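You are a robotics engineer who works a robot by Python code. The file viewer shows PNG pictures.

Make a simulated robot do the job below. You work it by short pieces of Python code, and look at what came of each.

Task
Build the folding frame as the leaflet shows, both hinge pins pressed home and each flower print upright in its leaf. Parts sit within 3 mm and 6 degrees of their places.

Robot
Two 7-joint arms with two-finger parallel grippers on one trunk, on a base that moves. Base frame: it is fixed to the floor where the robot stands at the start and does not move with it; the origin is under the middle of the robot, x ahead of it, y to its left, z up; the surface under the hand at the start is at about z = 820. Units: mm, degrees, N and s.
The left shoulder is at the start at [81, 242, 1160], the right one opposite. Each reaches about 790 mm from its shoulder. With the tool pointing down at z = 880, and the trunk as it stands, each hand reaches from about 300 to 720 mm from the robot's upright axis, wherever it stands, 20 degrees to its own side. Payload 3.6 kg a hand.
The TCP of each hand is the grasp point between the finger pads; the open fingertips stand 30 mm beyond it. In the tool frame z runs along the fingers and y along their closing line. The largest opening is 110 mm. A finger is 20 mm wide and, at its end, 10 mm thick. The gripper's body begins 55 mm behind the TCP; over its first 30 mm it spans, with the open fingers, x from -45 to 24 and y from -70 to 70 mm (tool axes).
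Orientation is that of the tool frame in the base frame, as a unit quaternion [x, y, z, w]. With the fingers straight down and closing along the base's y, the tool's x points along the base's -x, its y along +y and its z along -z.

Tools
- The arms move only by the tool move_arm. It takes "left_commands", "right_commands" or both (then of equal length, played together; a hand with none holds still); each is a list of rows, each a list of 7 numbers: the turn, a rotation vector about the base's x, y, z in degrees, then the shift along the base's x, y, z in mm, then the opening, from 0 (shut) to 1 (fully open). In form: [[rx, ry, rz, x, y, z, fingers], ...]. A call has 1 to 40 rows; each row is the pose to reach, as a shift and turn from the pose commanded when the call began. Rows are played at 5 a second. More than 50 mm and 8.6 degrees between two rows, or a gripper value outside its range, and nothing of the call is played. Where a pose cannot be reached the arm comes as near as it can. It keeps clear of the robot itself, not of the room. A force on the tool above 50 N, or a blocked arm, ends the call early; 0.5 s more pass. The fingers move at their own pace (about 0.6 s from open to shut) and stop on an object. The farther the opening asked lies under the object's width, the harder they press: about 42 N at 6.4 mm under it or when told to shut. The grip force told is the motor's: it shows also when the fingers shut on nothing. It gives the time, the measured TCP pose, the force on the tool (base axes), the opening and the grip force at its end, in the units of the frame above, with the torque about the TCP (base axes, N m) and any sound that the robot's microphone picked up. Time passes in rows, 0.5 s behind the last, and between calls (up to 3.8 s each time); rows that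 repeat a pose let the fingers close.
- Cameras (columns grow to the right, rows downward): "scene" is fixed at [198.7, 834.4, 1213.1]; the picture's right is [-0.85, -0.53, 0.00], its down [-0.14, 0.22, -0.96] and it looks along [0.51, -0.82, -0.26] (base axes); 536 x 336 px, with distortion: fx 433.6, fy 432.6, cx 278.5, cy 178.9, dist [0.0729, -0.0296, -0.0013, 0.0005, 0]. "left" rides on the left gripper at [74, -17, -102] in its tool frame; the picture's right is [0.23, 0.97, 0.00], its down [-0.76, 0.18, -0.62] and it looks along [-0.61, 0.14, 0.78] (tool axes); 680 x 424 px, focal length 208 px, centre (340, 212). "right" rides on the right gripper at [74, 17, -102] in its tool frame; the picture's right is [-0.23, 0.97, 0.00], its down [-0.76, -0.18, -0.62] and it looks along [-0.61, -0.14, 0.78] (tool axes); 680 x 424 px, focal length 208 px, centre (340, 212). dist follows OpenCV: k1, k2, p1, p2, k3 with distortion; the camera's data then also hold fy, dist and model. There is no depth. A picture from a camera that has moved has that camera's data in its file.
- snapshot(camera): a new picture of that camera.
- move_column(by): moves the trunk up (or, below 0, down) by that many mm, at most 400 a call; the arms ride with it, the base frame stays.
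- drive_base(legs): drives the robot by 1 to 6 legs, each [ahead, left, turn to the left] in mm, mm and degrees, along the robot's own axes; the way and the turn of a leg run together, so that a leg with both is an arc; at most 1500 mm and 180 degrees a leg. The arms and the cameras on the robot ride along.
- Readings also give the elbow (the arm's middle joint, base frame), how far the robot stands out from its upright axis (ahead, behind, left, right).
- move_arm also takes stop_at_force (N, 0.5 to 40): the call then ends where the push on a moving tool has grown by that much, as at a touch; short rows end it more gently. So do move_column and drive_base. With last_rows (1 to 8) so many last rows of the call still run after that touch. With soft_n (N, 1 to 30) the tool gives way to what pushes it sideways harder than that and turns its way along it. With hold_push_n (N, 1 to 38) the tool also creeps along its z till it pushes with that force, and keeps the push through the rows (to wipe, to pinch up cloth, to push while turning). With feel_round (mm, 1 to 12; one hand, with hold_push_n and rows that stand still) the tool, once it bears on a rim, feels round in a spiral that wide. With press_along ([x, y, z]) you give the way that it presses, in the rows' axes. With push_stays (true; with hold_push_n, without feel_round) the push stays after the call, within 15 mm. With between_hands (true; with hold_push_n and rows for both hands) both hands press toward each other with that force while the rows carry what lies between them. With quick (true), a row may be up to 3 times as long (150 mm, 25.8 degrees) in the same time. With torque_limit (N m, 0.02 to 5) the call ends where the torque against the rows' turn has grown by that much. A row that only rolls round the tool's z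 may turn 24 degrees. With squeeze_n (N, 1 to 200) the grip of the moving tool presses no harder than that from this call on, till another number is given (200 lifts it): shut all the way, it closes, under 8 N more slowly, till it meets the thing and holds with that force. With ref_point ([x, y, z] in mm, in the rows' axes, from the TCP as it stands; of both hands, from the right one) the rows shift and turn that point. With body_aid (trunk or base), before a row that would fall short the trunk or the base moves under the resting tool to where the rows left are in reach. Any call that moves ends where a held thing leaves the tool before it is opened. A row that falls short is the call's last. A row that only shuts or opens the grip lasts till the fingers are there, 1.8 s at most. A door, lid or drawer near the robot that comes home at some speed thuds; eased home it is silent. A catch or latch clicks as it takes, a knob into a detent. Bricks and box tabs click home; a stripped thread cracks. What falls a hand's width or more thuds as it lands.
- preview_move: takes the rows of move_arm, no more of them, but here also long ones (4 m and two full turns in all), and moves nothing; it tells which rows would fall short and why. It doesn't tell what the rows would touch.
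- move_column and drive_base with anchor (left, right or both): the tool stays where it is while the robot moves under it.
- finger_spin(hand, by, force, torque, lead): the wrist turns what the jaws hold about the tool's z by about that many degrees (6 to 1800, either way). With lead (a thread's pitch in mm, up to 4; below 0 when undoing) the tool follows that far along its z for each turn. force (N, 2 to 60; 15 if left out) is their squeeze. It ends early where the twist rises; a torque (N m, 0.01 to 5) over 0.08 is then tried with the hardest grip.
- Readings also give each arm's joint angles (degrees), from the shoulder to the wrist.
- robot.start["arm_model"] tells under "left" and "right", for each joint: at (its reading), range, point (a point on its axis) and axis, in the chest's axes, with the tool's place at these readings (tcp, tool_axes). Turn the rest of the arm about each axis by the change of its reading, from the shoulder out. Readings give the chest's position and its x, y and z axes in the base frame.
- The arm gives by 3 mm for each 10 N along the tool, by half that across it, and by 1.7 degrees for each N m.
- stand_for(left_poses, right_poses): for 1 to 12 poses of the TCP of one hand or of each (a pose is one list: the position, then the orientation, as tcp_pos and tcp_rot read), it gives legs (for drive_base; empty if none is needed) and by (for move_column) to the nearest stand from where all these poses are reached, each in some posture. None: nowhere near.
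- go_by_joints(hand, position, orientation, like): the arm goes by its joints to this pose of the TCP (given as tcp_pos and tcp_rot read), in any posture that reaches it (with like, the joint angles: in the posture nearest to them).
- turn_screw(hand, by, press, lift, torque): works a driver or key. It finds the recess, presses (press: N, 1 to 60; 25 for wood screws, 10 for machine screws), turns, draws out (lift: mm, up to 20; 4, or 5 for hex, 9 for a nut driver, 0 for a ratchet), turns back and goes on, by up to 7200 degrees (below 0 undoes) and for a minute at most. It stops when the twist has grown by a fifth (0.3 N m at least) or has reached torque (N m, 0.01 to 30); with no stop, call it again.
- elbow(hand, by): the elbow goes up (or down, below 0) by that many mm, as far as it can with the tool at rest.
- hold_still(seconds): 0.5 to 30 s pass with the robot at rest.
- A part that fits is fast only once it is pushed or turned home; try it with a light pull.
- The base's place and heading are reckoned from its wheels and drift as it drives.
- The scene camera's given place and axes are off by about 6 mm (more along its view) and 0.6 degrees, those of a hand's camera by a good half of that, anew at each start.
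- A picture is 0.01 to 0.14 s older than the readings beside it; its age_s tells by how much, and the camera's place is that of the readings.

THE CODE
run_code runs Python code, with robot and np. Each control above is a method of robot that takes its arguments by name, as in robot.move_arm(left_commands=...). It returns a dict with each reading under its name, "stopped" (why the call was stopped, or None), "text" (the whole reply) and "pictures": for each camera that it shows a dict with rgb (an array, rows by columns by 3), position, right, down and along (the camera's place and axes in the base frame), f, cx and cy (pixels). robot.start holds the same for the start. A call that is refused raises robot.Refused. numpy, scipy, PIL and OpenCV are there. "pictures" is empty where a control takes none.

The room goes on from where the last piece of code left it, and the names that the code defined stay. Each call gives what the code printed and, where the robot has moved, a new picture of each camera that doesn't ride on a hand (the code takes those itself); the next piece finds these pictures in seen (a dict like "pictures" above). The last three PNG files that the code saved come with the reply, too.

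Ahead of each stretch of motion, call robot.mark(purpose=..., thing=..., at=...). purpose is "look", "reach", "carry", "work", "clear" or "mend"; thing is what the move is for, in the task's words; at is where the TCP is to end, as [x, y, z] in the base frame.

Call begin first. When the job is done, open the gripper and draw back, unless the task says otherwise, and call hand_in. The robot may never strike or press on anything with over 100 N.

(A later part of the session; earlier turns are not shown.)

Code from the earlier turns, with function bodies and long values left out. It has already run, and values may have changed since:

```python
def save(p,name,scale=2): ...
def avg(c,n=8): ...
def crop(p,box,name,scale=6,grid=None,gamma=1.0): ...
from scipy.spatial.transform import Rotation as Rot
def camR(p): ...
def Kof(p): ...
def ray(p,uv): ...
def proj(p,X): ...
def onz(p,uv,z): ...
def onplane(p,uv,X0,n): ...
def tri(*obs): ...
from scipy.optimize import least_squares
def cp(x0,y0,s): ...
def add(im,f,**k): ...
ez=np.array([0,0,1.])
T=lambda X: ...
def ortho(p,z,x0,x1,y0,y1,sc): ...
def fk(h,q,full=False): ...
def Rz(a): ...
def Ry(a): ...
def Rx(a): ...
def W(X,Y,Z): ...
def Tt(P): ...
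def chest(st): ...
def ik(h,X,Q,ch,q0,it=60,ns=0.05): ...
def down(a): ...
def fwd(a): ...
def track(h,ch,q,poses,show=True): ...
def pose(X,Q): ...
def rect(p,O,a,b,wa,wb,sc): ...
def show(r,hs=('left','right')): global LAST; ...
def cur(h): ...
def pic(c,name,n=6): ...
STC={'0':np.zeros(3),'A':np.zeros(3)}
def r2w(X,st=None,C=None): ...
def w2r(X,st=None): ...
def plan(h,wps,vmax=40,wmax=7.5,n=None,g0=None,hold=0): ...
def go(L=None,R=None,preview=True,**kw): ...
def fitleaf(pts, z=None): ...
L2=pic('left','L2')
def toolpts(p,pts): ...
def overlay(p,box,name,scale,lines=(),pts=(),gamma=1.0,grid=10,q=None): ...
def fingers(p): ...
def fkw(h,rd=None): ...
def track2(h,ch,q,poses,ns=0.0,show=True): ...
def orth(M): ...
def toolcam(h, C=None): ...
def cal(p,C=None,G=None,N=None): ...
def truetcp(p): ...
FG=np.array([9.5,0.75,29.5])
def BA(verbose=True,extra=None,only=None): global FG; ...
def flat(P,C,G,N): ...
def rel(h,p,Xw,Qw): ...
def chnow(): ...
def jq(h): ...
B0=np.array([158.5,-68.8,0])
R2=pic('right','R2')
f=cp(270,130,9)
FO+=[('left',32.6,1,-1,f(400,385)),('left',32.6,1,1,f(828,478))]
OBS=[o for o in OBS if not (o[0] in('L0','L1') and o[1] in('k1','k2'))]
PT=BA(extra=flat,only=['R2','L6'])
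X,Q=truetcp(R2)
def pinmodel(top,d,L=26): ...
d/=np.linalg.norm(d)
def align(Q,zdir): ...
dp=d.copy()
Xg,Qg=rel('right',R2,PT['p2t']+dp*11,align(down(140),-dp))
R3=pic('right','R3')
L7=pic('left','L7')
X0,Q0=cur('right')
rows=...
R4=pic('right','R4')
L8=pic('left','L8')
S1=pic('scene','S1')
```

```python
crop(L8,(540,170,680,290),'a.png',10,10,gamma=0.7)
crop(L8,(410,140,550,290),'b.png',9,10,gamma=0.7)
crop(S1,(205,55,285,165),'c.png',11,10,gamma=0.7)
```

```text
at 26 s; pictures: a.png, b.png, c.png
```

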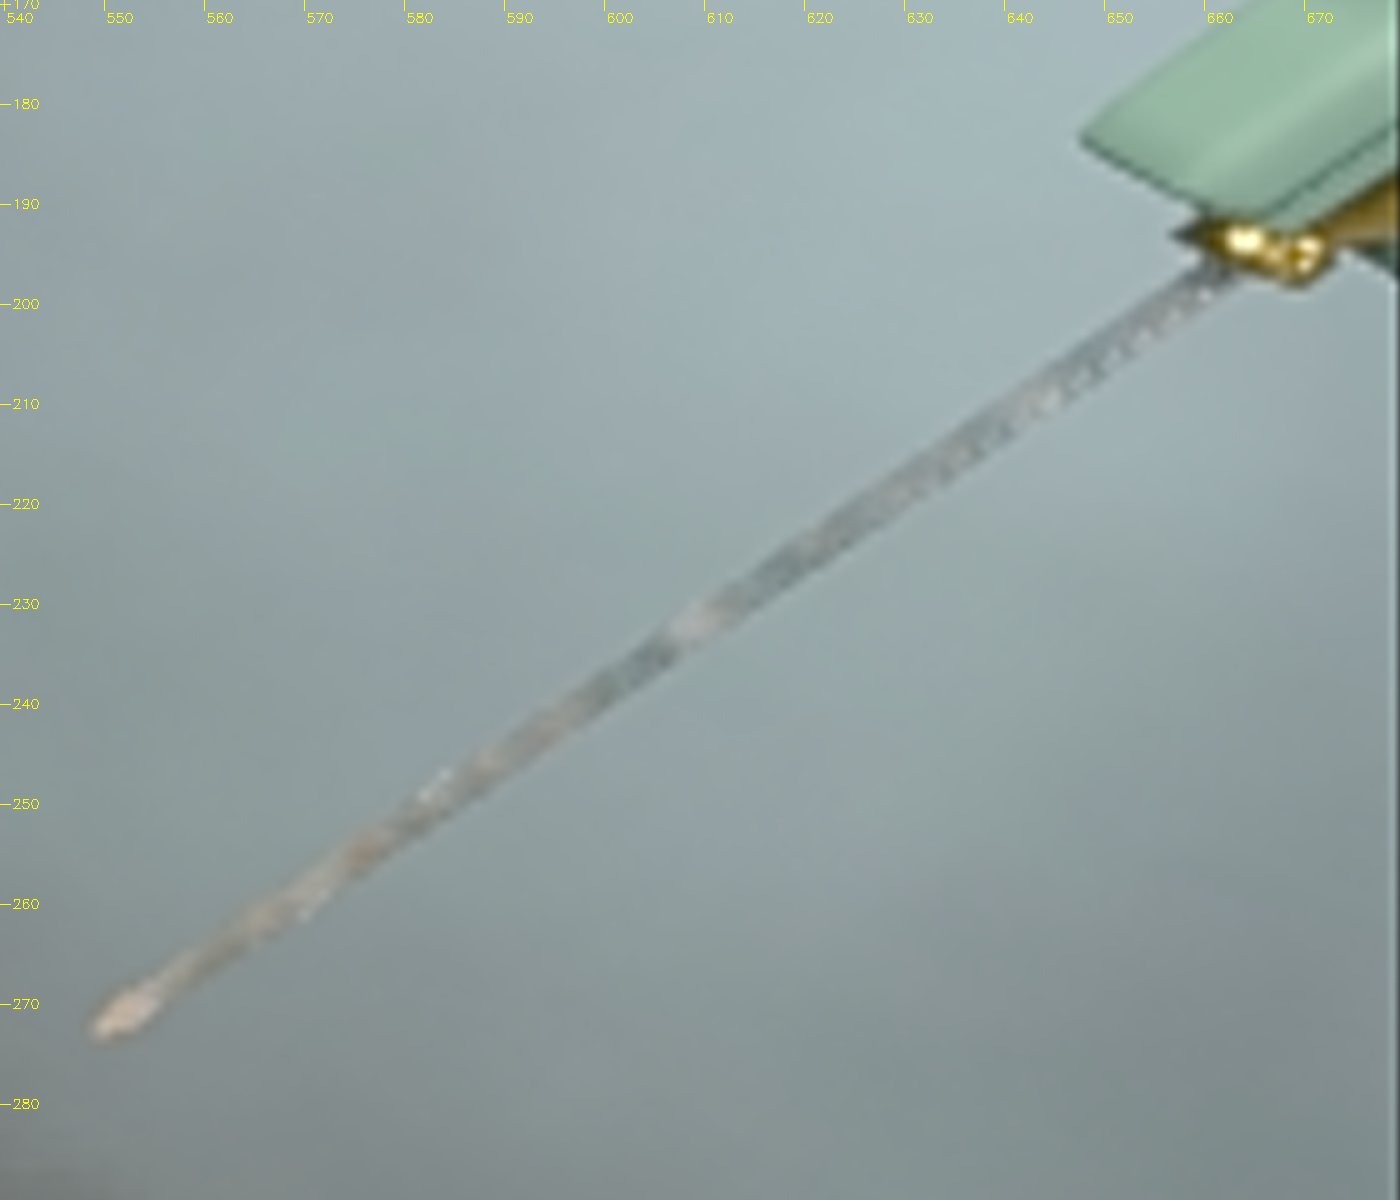

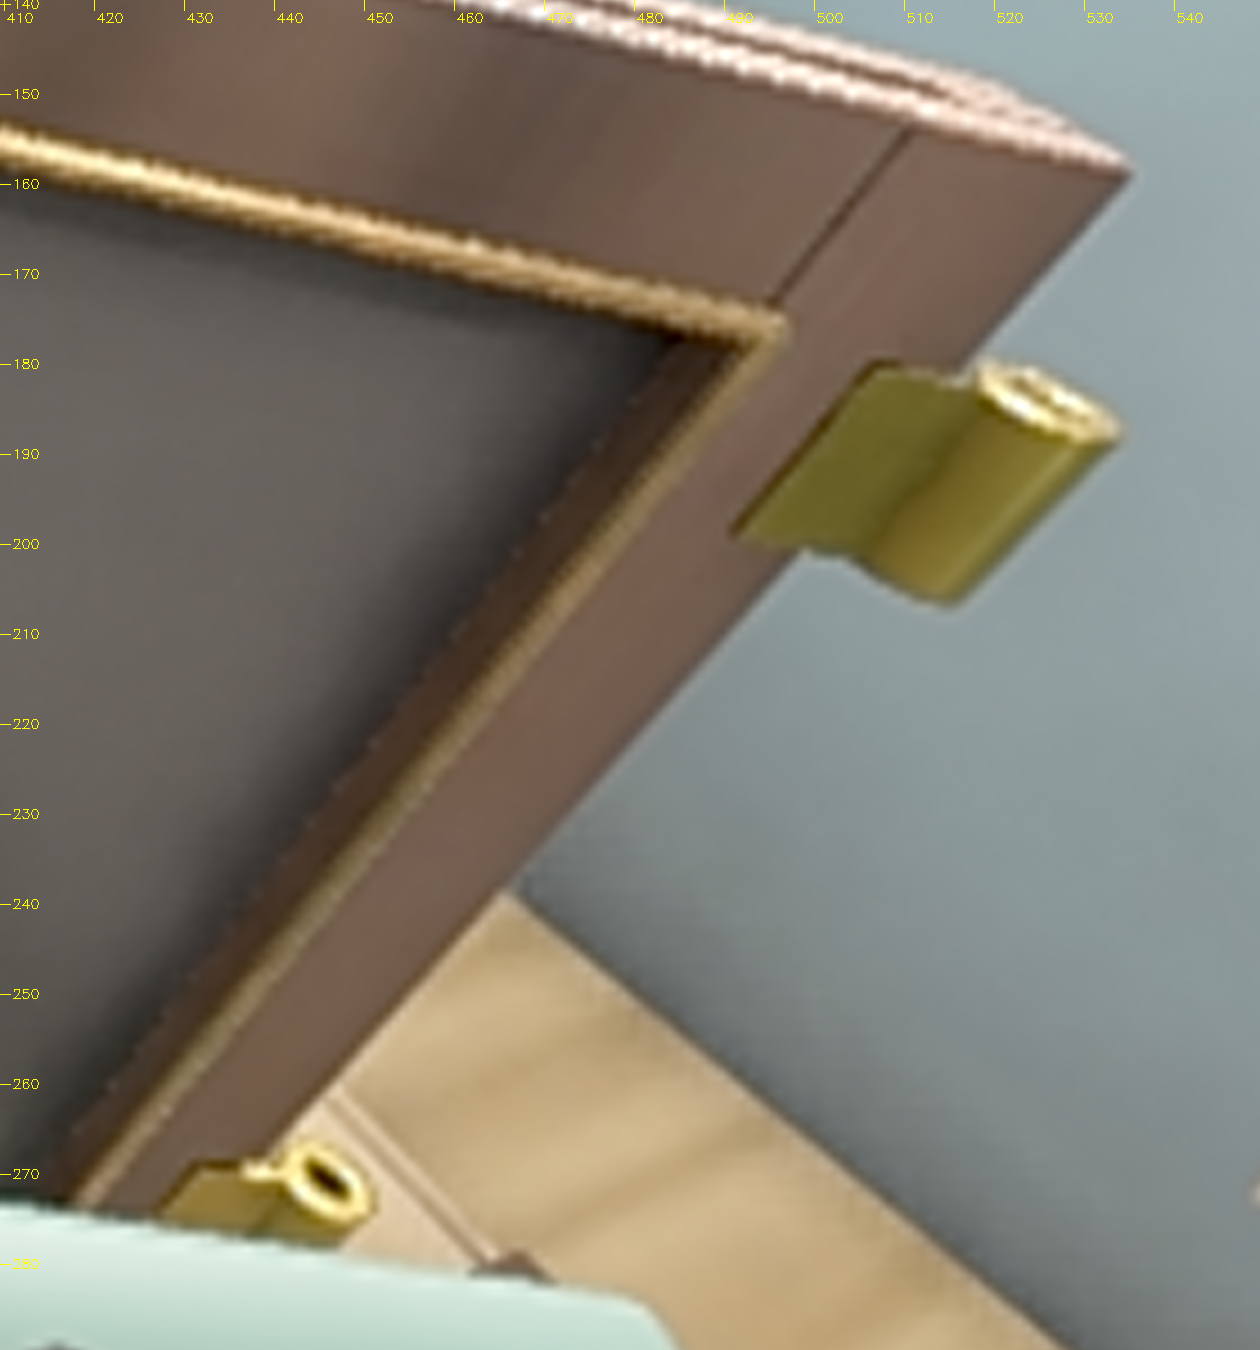

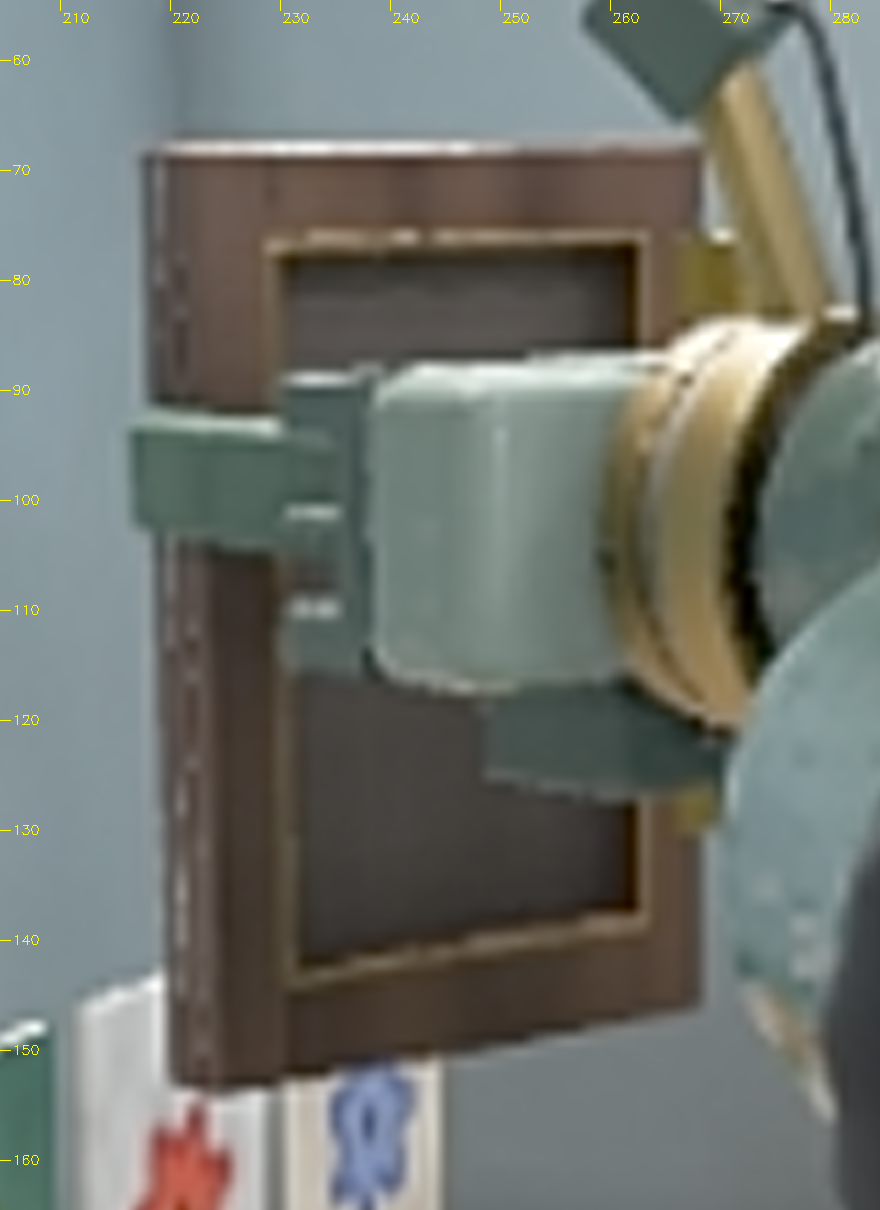

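```python
tip,e=tri((cal(L8),cp(540,170,10)(95,1036)),(cal(R4),cp(280,100,10)(569,214)));print(tip,e)
X,Q=truetcp(R4);print('tip in tool',Q.T@(tip-X))
print('collar',Q.T@(tri((cal(L8),cp(540,170,10)(1240,260)),(cal(R4),cp(280,100,10)(556,790)))[0]-X))
# leaf model from the tray state
dU=(PT['Lfp']-PT['Lnp']+PT['Lfm']-PT['Lnm'])[:2]; aL=np.degrees(np.arctan2(dU[1],dU[0]));uL=Rz(aL)@[1,0,0];vL=Rz(aL)@[0,1,0]
LF=lambda X:np.array([-(X-PT['Lnp'])@vL,(X-PT['Lnp'])@uL,PT['Lnp'][2]-X[2]])
for n in ['Lnp','Lfp','Lnm','Lfm','Lwnp','Lwfp','Lwnm','Lwfm']: print(n,LF(PT[n]))
f=cp(280,70,7)
for n,uv in dict(upTop=(1326,520),upBot=(1262,632),loTop=(982,1058),loBot=(945,1130)).items(): print(n,LF(onz(cal(L2),f(*uv),PT['Lnp'][2]+1)))
m=(PT['kTL']-PT['kTR']);print(np.linalg.norm(m),np.degrees(np.arctan2(m[1],m[0]))-90);m/=np.linalg.norm(m);nn=np.cross(m,ez)
print([( (PT[k]-PT['kTR'])@m,(PT[k]-PT['kTR'])@nn) for k in ['mBL','mBR']],PT['kTL'],PT['kBL'],PT['kTR'])
crop(L8,(315,95,400,200),'a.png',10,10,gamma=0.7)
```

```text
[ 741.06 -224.   1021.1 ] [array([0.2, 0.2]), array([0.2, 0.1])]
tip in tool [ -1.83  -0.49 188.3 ]
collar [-1.03 -0.23 35.03]
Lnp [0. 0. 0.]
Lfp [  0.09 167.99  -0.22]
Lnm [124.05   0.4   -0.02]
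Lfm [123.96 168.19  -0.1 ]
Lwnp [16.56 20.08 -0.91]
Lwfp [ 16.18 151.96  -0.92]
Lwnm [107.03  20.23  -0.87]
Lwfm [108.03 151.79  -0.55]
upTop [131.98 151.63  -1.  ]
upBot [132.89 135.36  -1.  ]
loTop [131.12  52.83  -1.  ]
loBot [132.58  35.13  -1.  ]
139.5014495255006 19.26919318219943
[(np.float64(132.2009440475106), np.float64(15.37371492813985)), (np.float64(8.399641396344546), np.float64(15.569541289646702))] [547.65 390.46 990.28] [547.61 390.45 856.86] [593.69 258.77 990.35]
at 26 s; pictures: a.png
```

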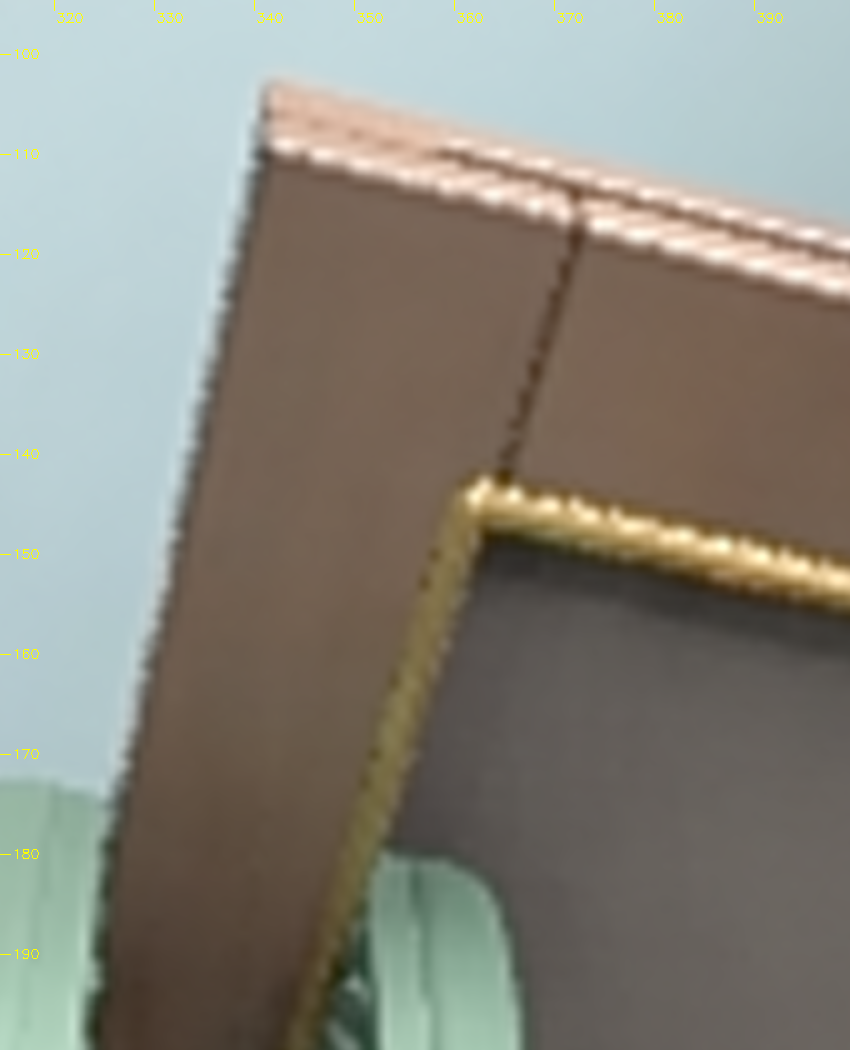

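```python
def fitpose(cam,R0_,t0_,pts,lines=(),prior=None):
    """model->cam-parent pose. pts: (X,uv); lines: (X1,X2,uv)"""
    def T_(x): return Rot.from_rotvec(np.radians(x[3:])).as_matrix()@R0_,t0_+x[:3]
    def res(x):
        R,t=T_(x);r=[]
        for X,uv in pts: r+=list(proj(cam,R@np.array(X,float)+t)[0]-uv)
        for X1,X2,uv in lines:
            a,b=proj(cam,np.array([X1,X2],float)@R.T+t);d=(b-a)/np.linalg.norm(b-a);r.append(d[0]*(uv-a)[1]-d[1]*(uv-a)[0])
        r=list(np.array(r)/0.35)
        if prior is not None: r+=list(x/prior)
        return np.array(r)
    s=least_squares(res,np.zeros(6));J=s.jac
    print('dx',s.x,'sd',np.sqrt(np.diag(np.linalg.inv(J.T@J))),'res',(s.fun*0.35).round(1))
    return T_(s.x)
# leaf coords: (a to the right seen from the front, b up, c into the leaf) ; left-handed, so use matrix columns directly
RL0=np.array([[0,1,0],[1,0,0],[0,0,1.]])  # tool = (b,a,c)
f=cp(315,95,10);g=cp(410,140,9)
pts=[((0,168,0),f(264,152)),((124,168,0),g(1133,172)),((16.3,151.9,-.7),f(471,497)),((107.7,151.9,-.7),g(778,322)),((131.8,151.4,-.8),g(1046,402)),((131.8,52,-.8),g(324,1179))]
lines=[((107.7,20,-.7),(107.7,150,-.7),g(80,1203)),((0,0,0),(0,168,0),f(110,840)),((124,0,0),(124,168,0),g(500,893)),((124,0,0),(124,168,0),g(283,1140)),((16.3,20,-.7),(16.3,150,-.7),f(305,1040))]
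RLh,tLh=fitpose(toolcam('left'),RL0,np.array([-114,-9,22.]),pts,lines)
print(RLh,tLh)
robot.mark(purpose='carry',thing='left leaf and hinge pin',at=list(W(567,282,934)))
r=robot.drive_base(legs=[[0,0,62]]);show(r);print(r['stands out'])
STAND='E';STC['E']=STC['A'].copy()
R5=pic('right','R5');L9=pic('left','L9');S2=pic('scene','S2')
save(R5,'a.png');save(L9,'b.png')
```

```text
dx [ 1.66  0.23 -1.7   0.12  0.17  0.02] sd [0.27 0.38 1.27 0.44 0.17 0.11] res [-0.  -0.8 -0.1 -0.2 -0.2  0.7 -0.5  0.8  0.3 -0.2  0.6  0.   0.1 -0.3  0.2  0.2 -0.1]
[[-0.  1.  0.]
 [ 1.  0. -0.]
 [ 0. -0.  1.]] [-112.34   -8.77   20.3 ]
t 28.6 stopped None base [158.2, -66.9, 62.6]
left [214.5, 539.4, 1138.2] [0.638, 0.305, 0.639, -0.302] F [0.1, 0.1, -0.6] T [0.03, 0.12, 0.0] w 17.5 g 42.0 q [82.9, 65.9, -75.4, 131.3, 13.8, -61.5, -78.2]
right [561.9, 377.7, 1208.0] [-0.195, 0.981, 0.001, 0.001] F [-1.3, 1.3, 0.5] T [0.01, 0.01, -0.01] w 11.3 g 41.5 q [133.9, 15.8, -109.7, 54.3, -103.3, 127.1, -149.0]
[636.0, 313.0, 582.0, 375.0]
at 29 s; pictures: scene, a.png, b.png
```

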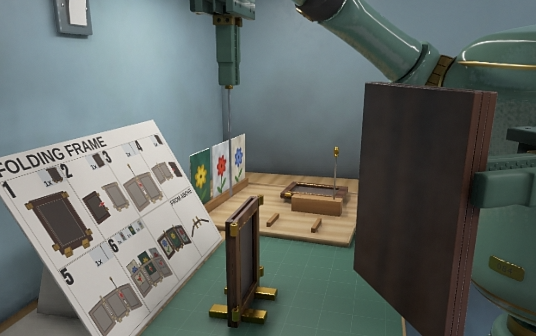

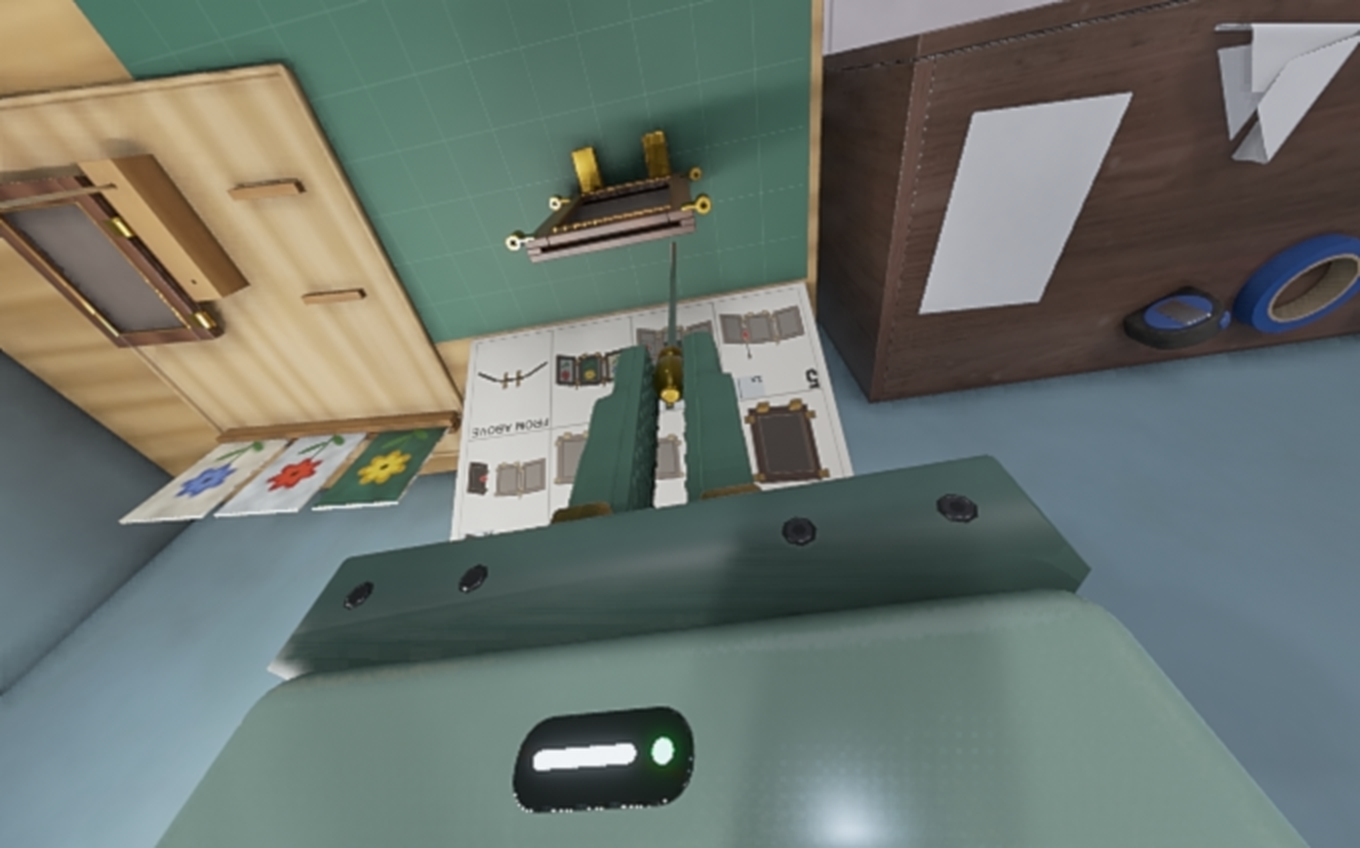

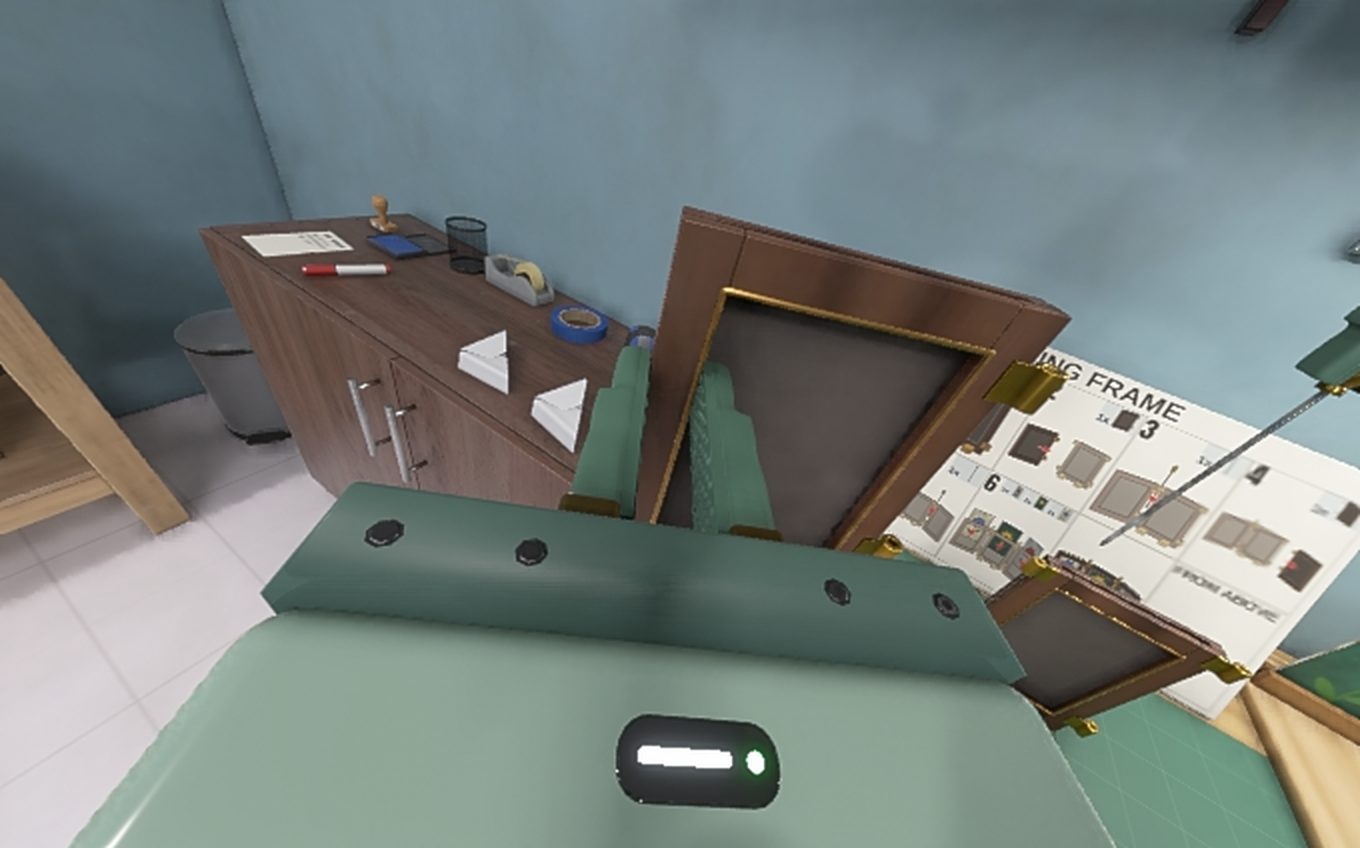

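```python
crop(R5,(245,55,370,145),'a.png',12,10)
crop(R5,(0,20,240,275),'b.png',6,10)
crop(L9,(490,255,640,380),'c.png',10,10)
```

```text
at 29 s; pictures: a.png, b.png, c.png
```

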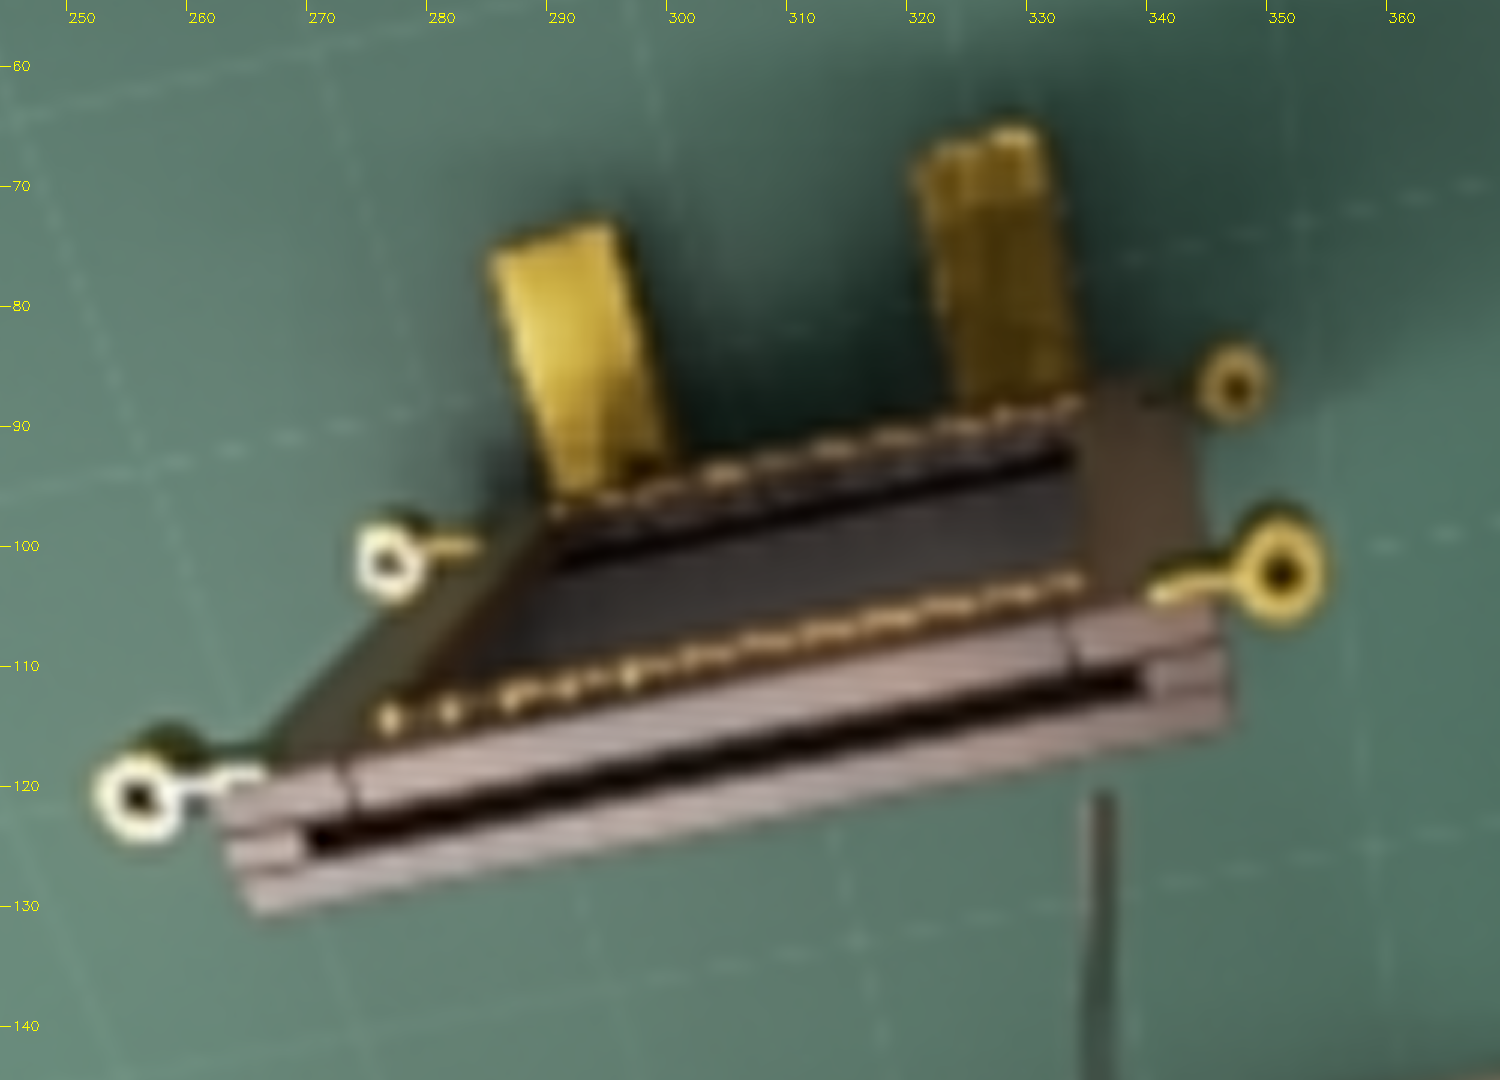

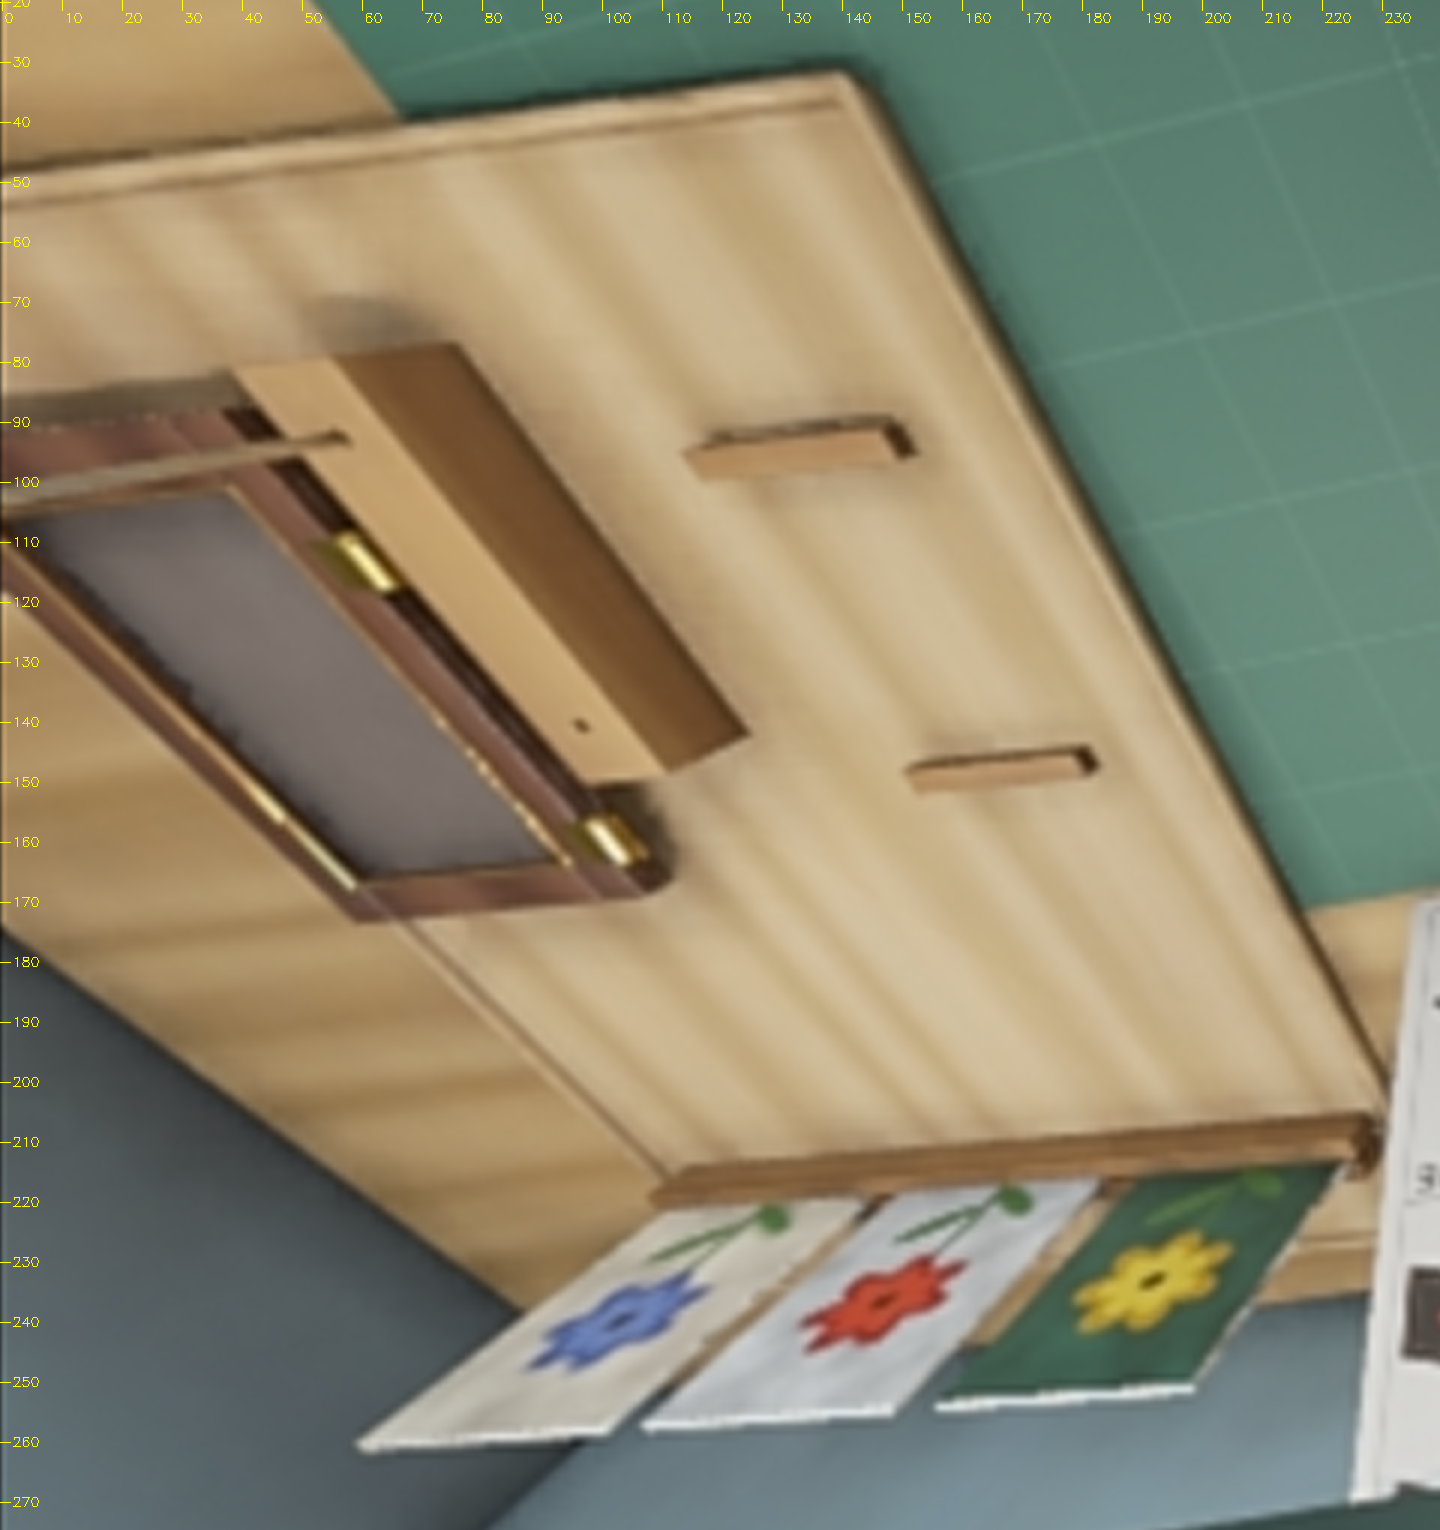

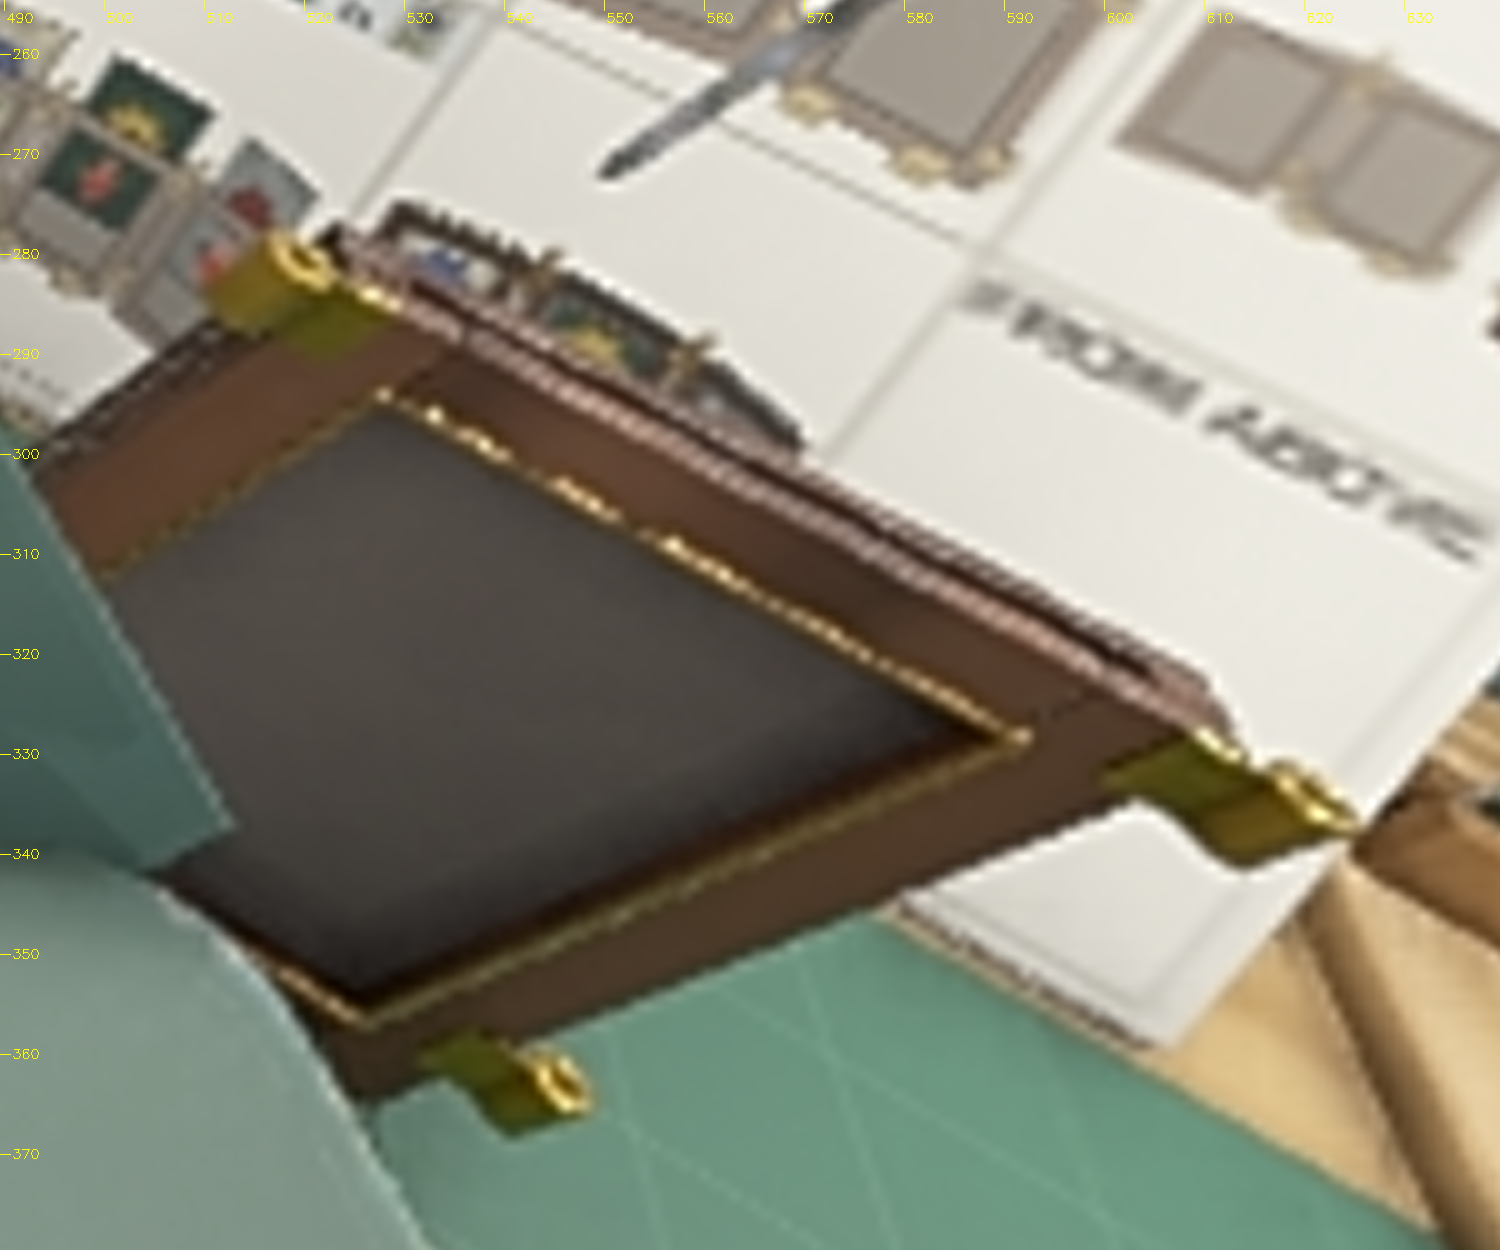

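```python
add('R5',cp(245,55,12),kTR=(139,797),kTL=(1280,572),kBR=(389,562),kBL=(1234,385),mBR=(254,914),mBL=(1235,730),fRm=(488,254),fRp=(612,220),fLm=(912,160),fLp=(1038,125),tipE=(1102,790))
add('R5',cp(0,20,6),Bnm=(227,372),Bnp=(330,359),Bfp=(665,776),p1b=(338,438),p2b=(582,725),Rfm=(355,923),Rfp=(645,897),Rwfm=(357,887),Rwfp=(572,865),Rwnp=(228,486),bTR=(357,1445),bTL=(611,1430),rTR=(641,1426),rTL=(896,1410),yTR=(935,1407),yTL=(1195,1388),bC=(617,1323),rC=(883,1301),yC=(1152,1281))
add('L9',cp(490,255,10),kTL=(301,259),kTR=(1310,797),kBR=(562,1080),tipE=(601,178))
PT=BA(extra=flat,only=['R5','L9'])
X,Q=truetcp(R5);print('tip in tool',Q.T@(PT['tipE']-X))
```

```text
{'scene': array([ 2.36,  3.17, -4.55,  0.12, -0.05,  0.22]), 'left': array([ 3.63, -5.17, -3.79,  0.11, -0.04,  0.15]), 'right': array([ 2.2 , -0.92,  1.31,  0.24, -0.37, -0.28])} {'0': array([0., 0., 0.]), 'A': array([ 0.44, -0.6 ,  0.13]), 'E': array([ 0.52, -5.03, -0.39])} [ 9.45  0.9  29.52] {'R5': array([ 0.1 , -0.19,  0.37,  0.05, -0.05, -0.04]), 'L9': array([ 0.06,  0.1 , -0.13,  0.02, -0.01,  0.  ])}
Bfp [741.1 -97.6 866.2] L0(0.1,0.1) R0(0.4,-0.4) S0(0.1,0.1) L1(0.1,0.0) R1(-0.1,-0.2) L2(0.1,0.3) R2(0.3,0.6) R5(0.2,-0.3)
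Bnm [ 624.1 -160.1  866.7] L0(0.1,-0.3) R0(-0.1,0.1) S0(-0.4,-0.3) L1(-0.2,-0.0) R1(0.1,0.2) R2(0.2,-0.0) R5(0.1,-0.6)
Bnp [ 616.4 -129.9  865.3] L0(-0.0,0.0) R0(-0.5,-0.1) S0(-0.7,0.2) L1(0.1,0.5) R1(-0.0,0.2) R2(-0.2,-0.2) R5(-0.2,-0.4)
Rfm [ 834.6 -264.3  854.3] L0(-0.1,0.2) R0(0.1,-0.2) S0(-0.4,-0.0) R1(-0.1,0.4) L2(-0.2,-0.0) R2(-0.5,0.3) R5(0.2,0.2)
Rfp [ 803.8 -144.5  854.2] L0(-0.2,0.2) R0(0.2,0.2) S0(0.4,-0.4) L1(0.2,-0.1) R1(0.1,0.0) L2(-0.1,-0.1) R2(0.1,0.3) R5(-0.0,-0.2)
Rwfm [ 815.  -252.8  854.9] R1(0.2,-0.3) L2(0.1,-0.5) R2(-0.0,-0.1) R5(-0.6,-0.4)
Rwfp [ 792.6 -164.7  855. ] L1(0.1,-0.1) R1(-0.3,-0.5) L2(0.1,-0.2) R2(0.2,-0.1) R5(-0.3,-0.1)
Rwnp [ 664.9 -197.2  854.7] L1(-0.4,-0.5) R1(0.2,-0.5) L2(0.4,0.1) R2(-0.1,-0.1) R5(0.7,0.5)
bC [ 977.  -181.3  928.7] S0(0.1,-0.1) R5(0.1,-0.0)
bTL [ 957.6 -120.9  995.2] S0(0.3,-0.1) R5(0.1,0.1)
bTR [ 980.3 -221.1  995.9] S0(0.1,-0.1) R5(0.1,0.0)
fLm [528.4 336.3 832.5] S0(0.5,0.3) L0(-0.0,0.4) R0(-0.0,0.3) L1(0.5,0.1) R5(-0.3,0.0)
fLp [521.1 355.8 833.7] S0(0.0,0.3) L0(-0.5,0.2) R0(0.3,0.0) L1(-0.0,-0.3) R5(-0.1,0.3)
fRm [551.4 270.6 832.3] S0(0.1,0.1) L0(0.0,-0.2) R0(0.0,-0.1) L1(0.1,0.3) R5(-0.2,0.0)
fRp [544.1 290.5 832.4] S0(0.0,-0.1) L0(-0.0,-0.3) R0(-0.0,-0.2) L1(0.1,0.1) R5(-0.0,0.3)
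kBL [547.5 391.2 857.1] S0(0.5,0.5) L0(0.2,0.2) R0(-0.1,0.5) L1(0.1,0.4) R5(0.1,0.1)
kBR [593.5 259.4 857. ] S0(-0.1,0.0) L0(0.1,-0.0) R0(0.5,-0.1) L1(0.0,0.1) R5(-0.1,0.1) L9(-0.0,0.1)
kTL [547.5 391.2 990.3] S0(0.2,-0.3) L0(0.2,0.0) L1(0.1,0.1) R5(-0.1,-0.2) L9(-0.0,0.1)
kTR [593.5 259.5 990.4] S0(-0.2,-0.2) L0(0.1,-0.2) R0(-0.4,-0.5) L1(-0.2,-0.1) R5(-0.0,0.2) L9(0.1,-0.1)
mBL [564.7 389.3 990. ] S0(-0.4,-0.2) L0(0.2,0.2) L1(-0.4,-0.1) R5(0.1,-0.5)
mBR [605.4 272.4 990.6] S0(-0.4,-0.3) L0(0.1,-0.2) L1(-0.2,-0.5) R5(0.0,0.2)
p1b [ 638.9 -139.5  866.8] L0(-0.4,-0.3) R0(0.0,0.3) S0(0.2,0.2) L1(0.2,-0.1) R1(0.3,0.5) L2(0.2,0.1) R2(0.0,-0.1) R5(0.2,-0.2)
p2b [ 726.1 -117.6  866.8] L0(-0.1,-0.2) R0(0.0,-0.0) S0(0.0,0.1) L1(0.4,-0.2) R1(0.1,0.2) L2(-0.1,-0.0) R2(0.1,0.2) R5(-0.3,0.1)
rC [944.7 -62.  929.8] R2(-0.2,-0.1) S0(0.1,0.1) R1(0.2,0.4) R5(0.1,0.1)
rTL [934.  -12.7 992.5] R2(-0.1,-0.2) S0(-0.3,0.1) R5(-0.3,0.4)
rTR [ 951.9 -106.9  996.1] S0(0.3,-0.1) R5(0.2,0.1)
tipE [ 565.8  373.4 1023. ] R5(0.0,0.0) L9(0.0,0.0)
yC [915.6  54.  930. ] R2(-0.1,-0.1) S0(0.1,0.2) L1(-0.3,0.3) R5(0.1,0.2)
yTL [899.2 106.9 995. ] S0(0.1,-0.0) R5(0.1,0.0)
yTR [928.1   4.4 993.3] R2(-0.0,-0.1) S0(0.0,-0.0) R5(0.0,0.2)
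tip in tool [ -0.64  -0.32 186.11]
at 29 s; pictures: none, as the robot has not moved
```

```python
HL=PT['kTL'].copy();HR=PT['kTR'].copy();ZT=HL[2]-168
m=HL-HR;aM=np.degrees(np.arctan2(m[1],m[0]))-90;print(aM,ZT)
def leafpose(head,hinge,akn,back=0,up=0):
    c=Rz(head)@[1,0,0];a=Rz(head-90)@[1,0,0];R=np.array([a,ez,c]).T
    t=np.array([hinge[0],hinge[1],ZT+up])-R@[akn,0,-0.8]-a*back
    return R,t
def tcp_for(R,t,Rh,th):
    Q=R@Rh.T;return t-Q@th,Q
def wr(X,Q): return w2r(X),Rz(-STC[STAND][2])@Q
Xa,Qa=wr(*tcp_for(*leafpose(aM+30,HL,131.8,22,4),RLh,tLh))
Xb,Qb=wr(*tcp_for(*leafpose(aM+30,HL,131.8,80,50),RLh,tLh))
print(Xa,Xb)
q=track2('left',chnow(),jq('left'),[(Xb,Qb),(Xa,Qa)])
Lr=plan('left',[(Xb,Qb,None),(Xa,Qa,None)],vmax=25)
TIP=np.array([-1.0,-0.4,187])
Qp=down(202.5);Xp=HL+[0,0,16]-Qp@TIP
Xp,Qp=wr(Xp,Qp)
Rr=plan('right',[(Xp,Qp,None)],n=len(Lr))
robot.mark(purpose='carry',thing='left leaf',at=list(Xa))
r=go(L=Lr,R=Rr)
R6=pic('right','R6');L10=pic('left','L10');S3=pic('scene','S3')
save(L10,'a.png');crop(R6,(290,60,440,180),'b.png',10,10);crop(S3,(195,170,335,336),'c.png',8,10,gamma=0.8)
```

```text
19.243982916537135 822.3303406079956
[422.02 475.23 938.73] [377.83 512.8  984.73]
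left [524. 363. 985.] q [ 68.  32. -83. 105. -11. -70. -67.] err 0.0 0.0 worst 0.0 elbow [  97.  383. 1015.]
left [553. 313. 939.] q [ 63.  22. -86.  97. -17. -74. -64.] err 0.0 0.0 worst 0.0 elbow [135. 347. 981.]
t 32.7 stopped None base [158.2, -66.9, 62.5]
left [421.9, 477.8, 940.4] [0.644, 0.294, 0.642, -0.295] F [-0.6, 0.3, -0.8] T [-0.02, 0.09, -0.06] w 17.5 g 41.7 q [62.5, 21.6, -84.5, 96.6, -17.5, -72.5, -65.0]
right [546.1, 395.3, 1195.2] [-0.199, 0.98, 0.002, 0.0] F [1.3, -0.5, -0.4] T [-0.02, 0.0, -0.05] w 11.3 g 41.9 q [131.5, 12.0, -108.8, 51.4, -102.9, 125.4, -147.4]
  | left joints allow a turn about the tool's z of: [170.0, -200.0]
  | right joints allow a turn about the tool's z of: [340.0, -20.0]
at 33 s; pictures: scene, a.png, b.png, c.png
```

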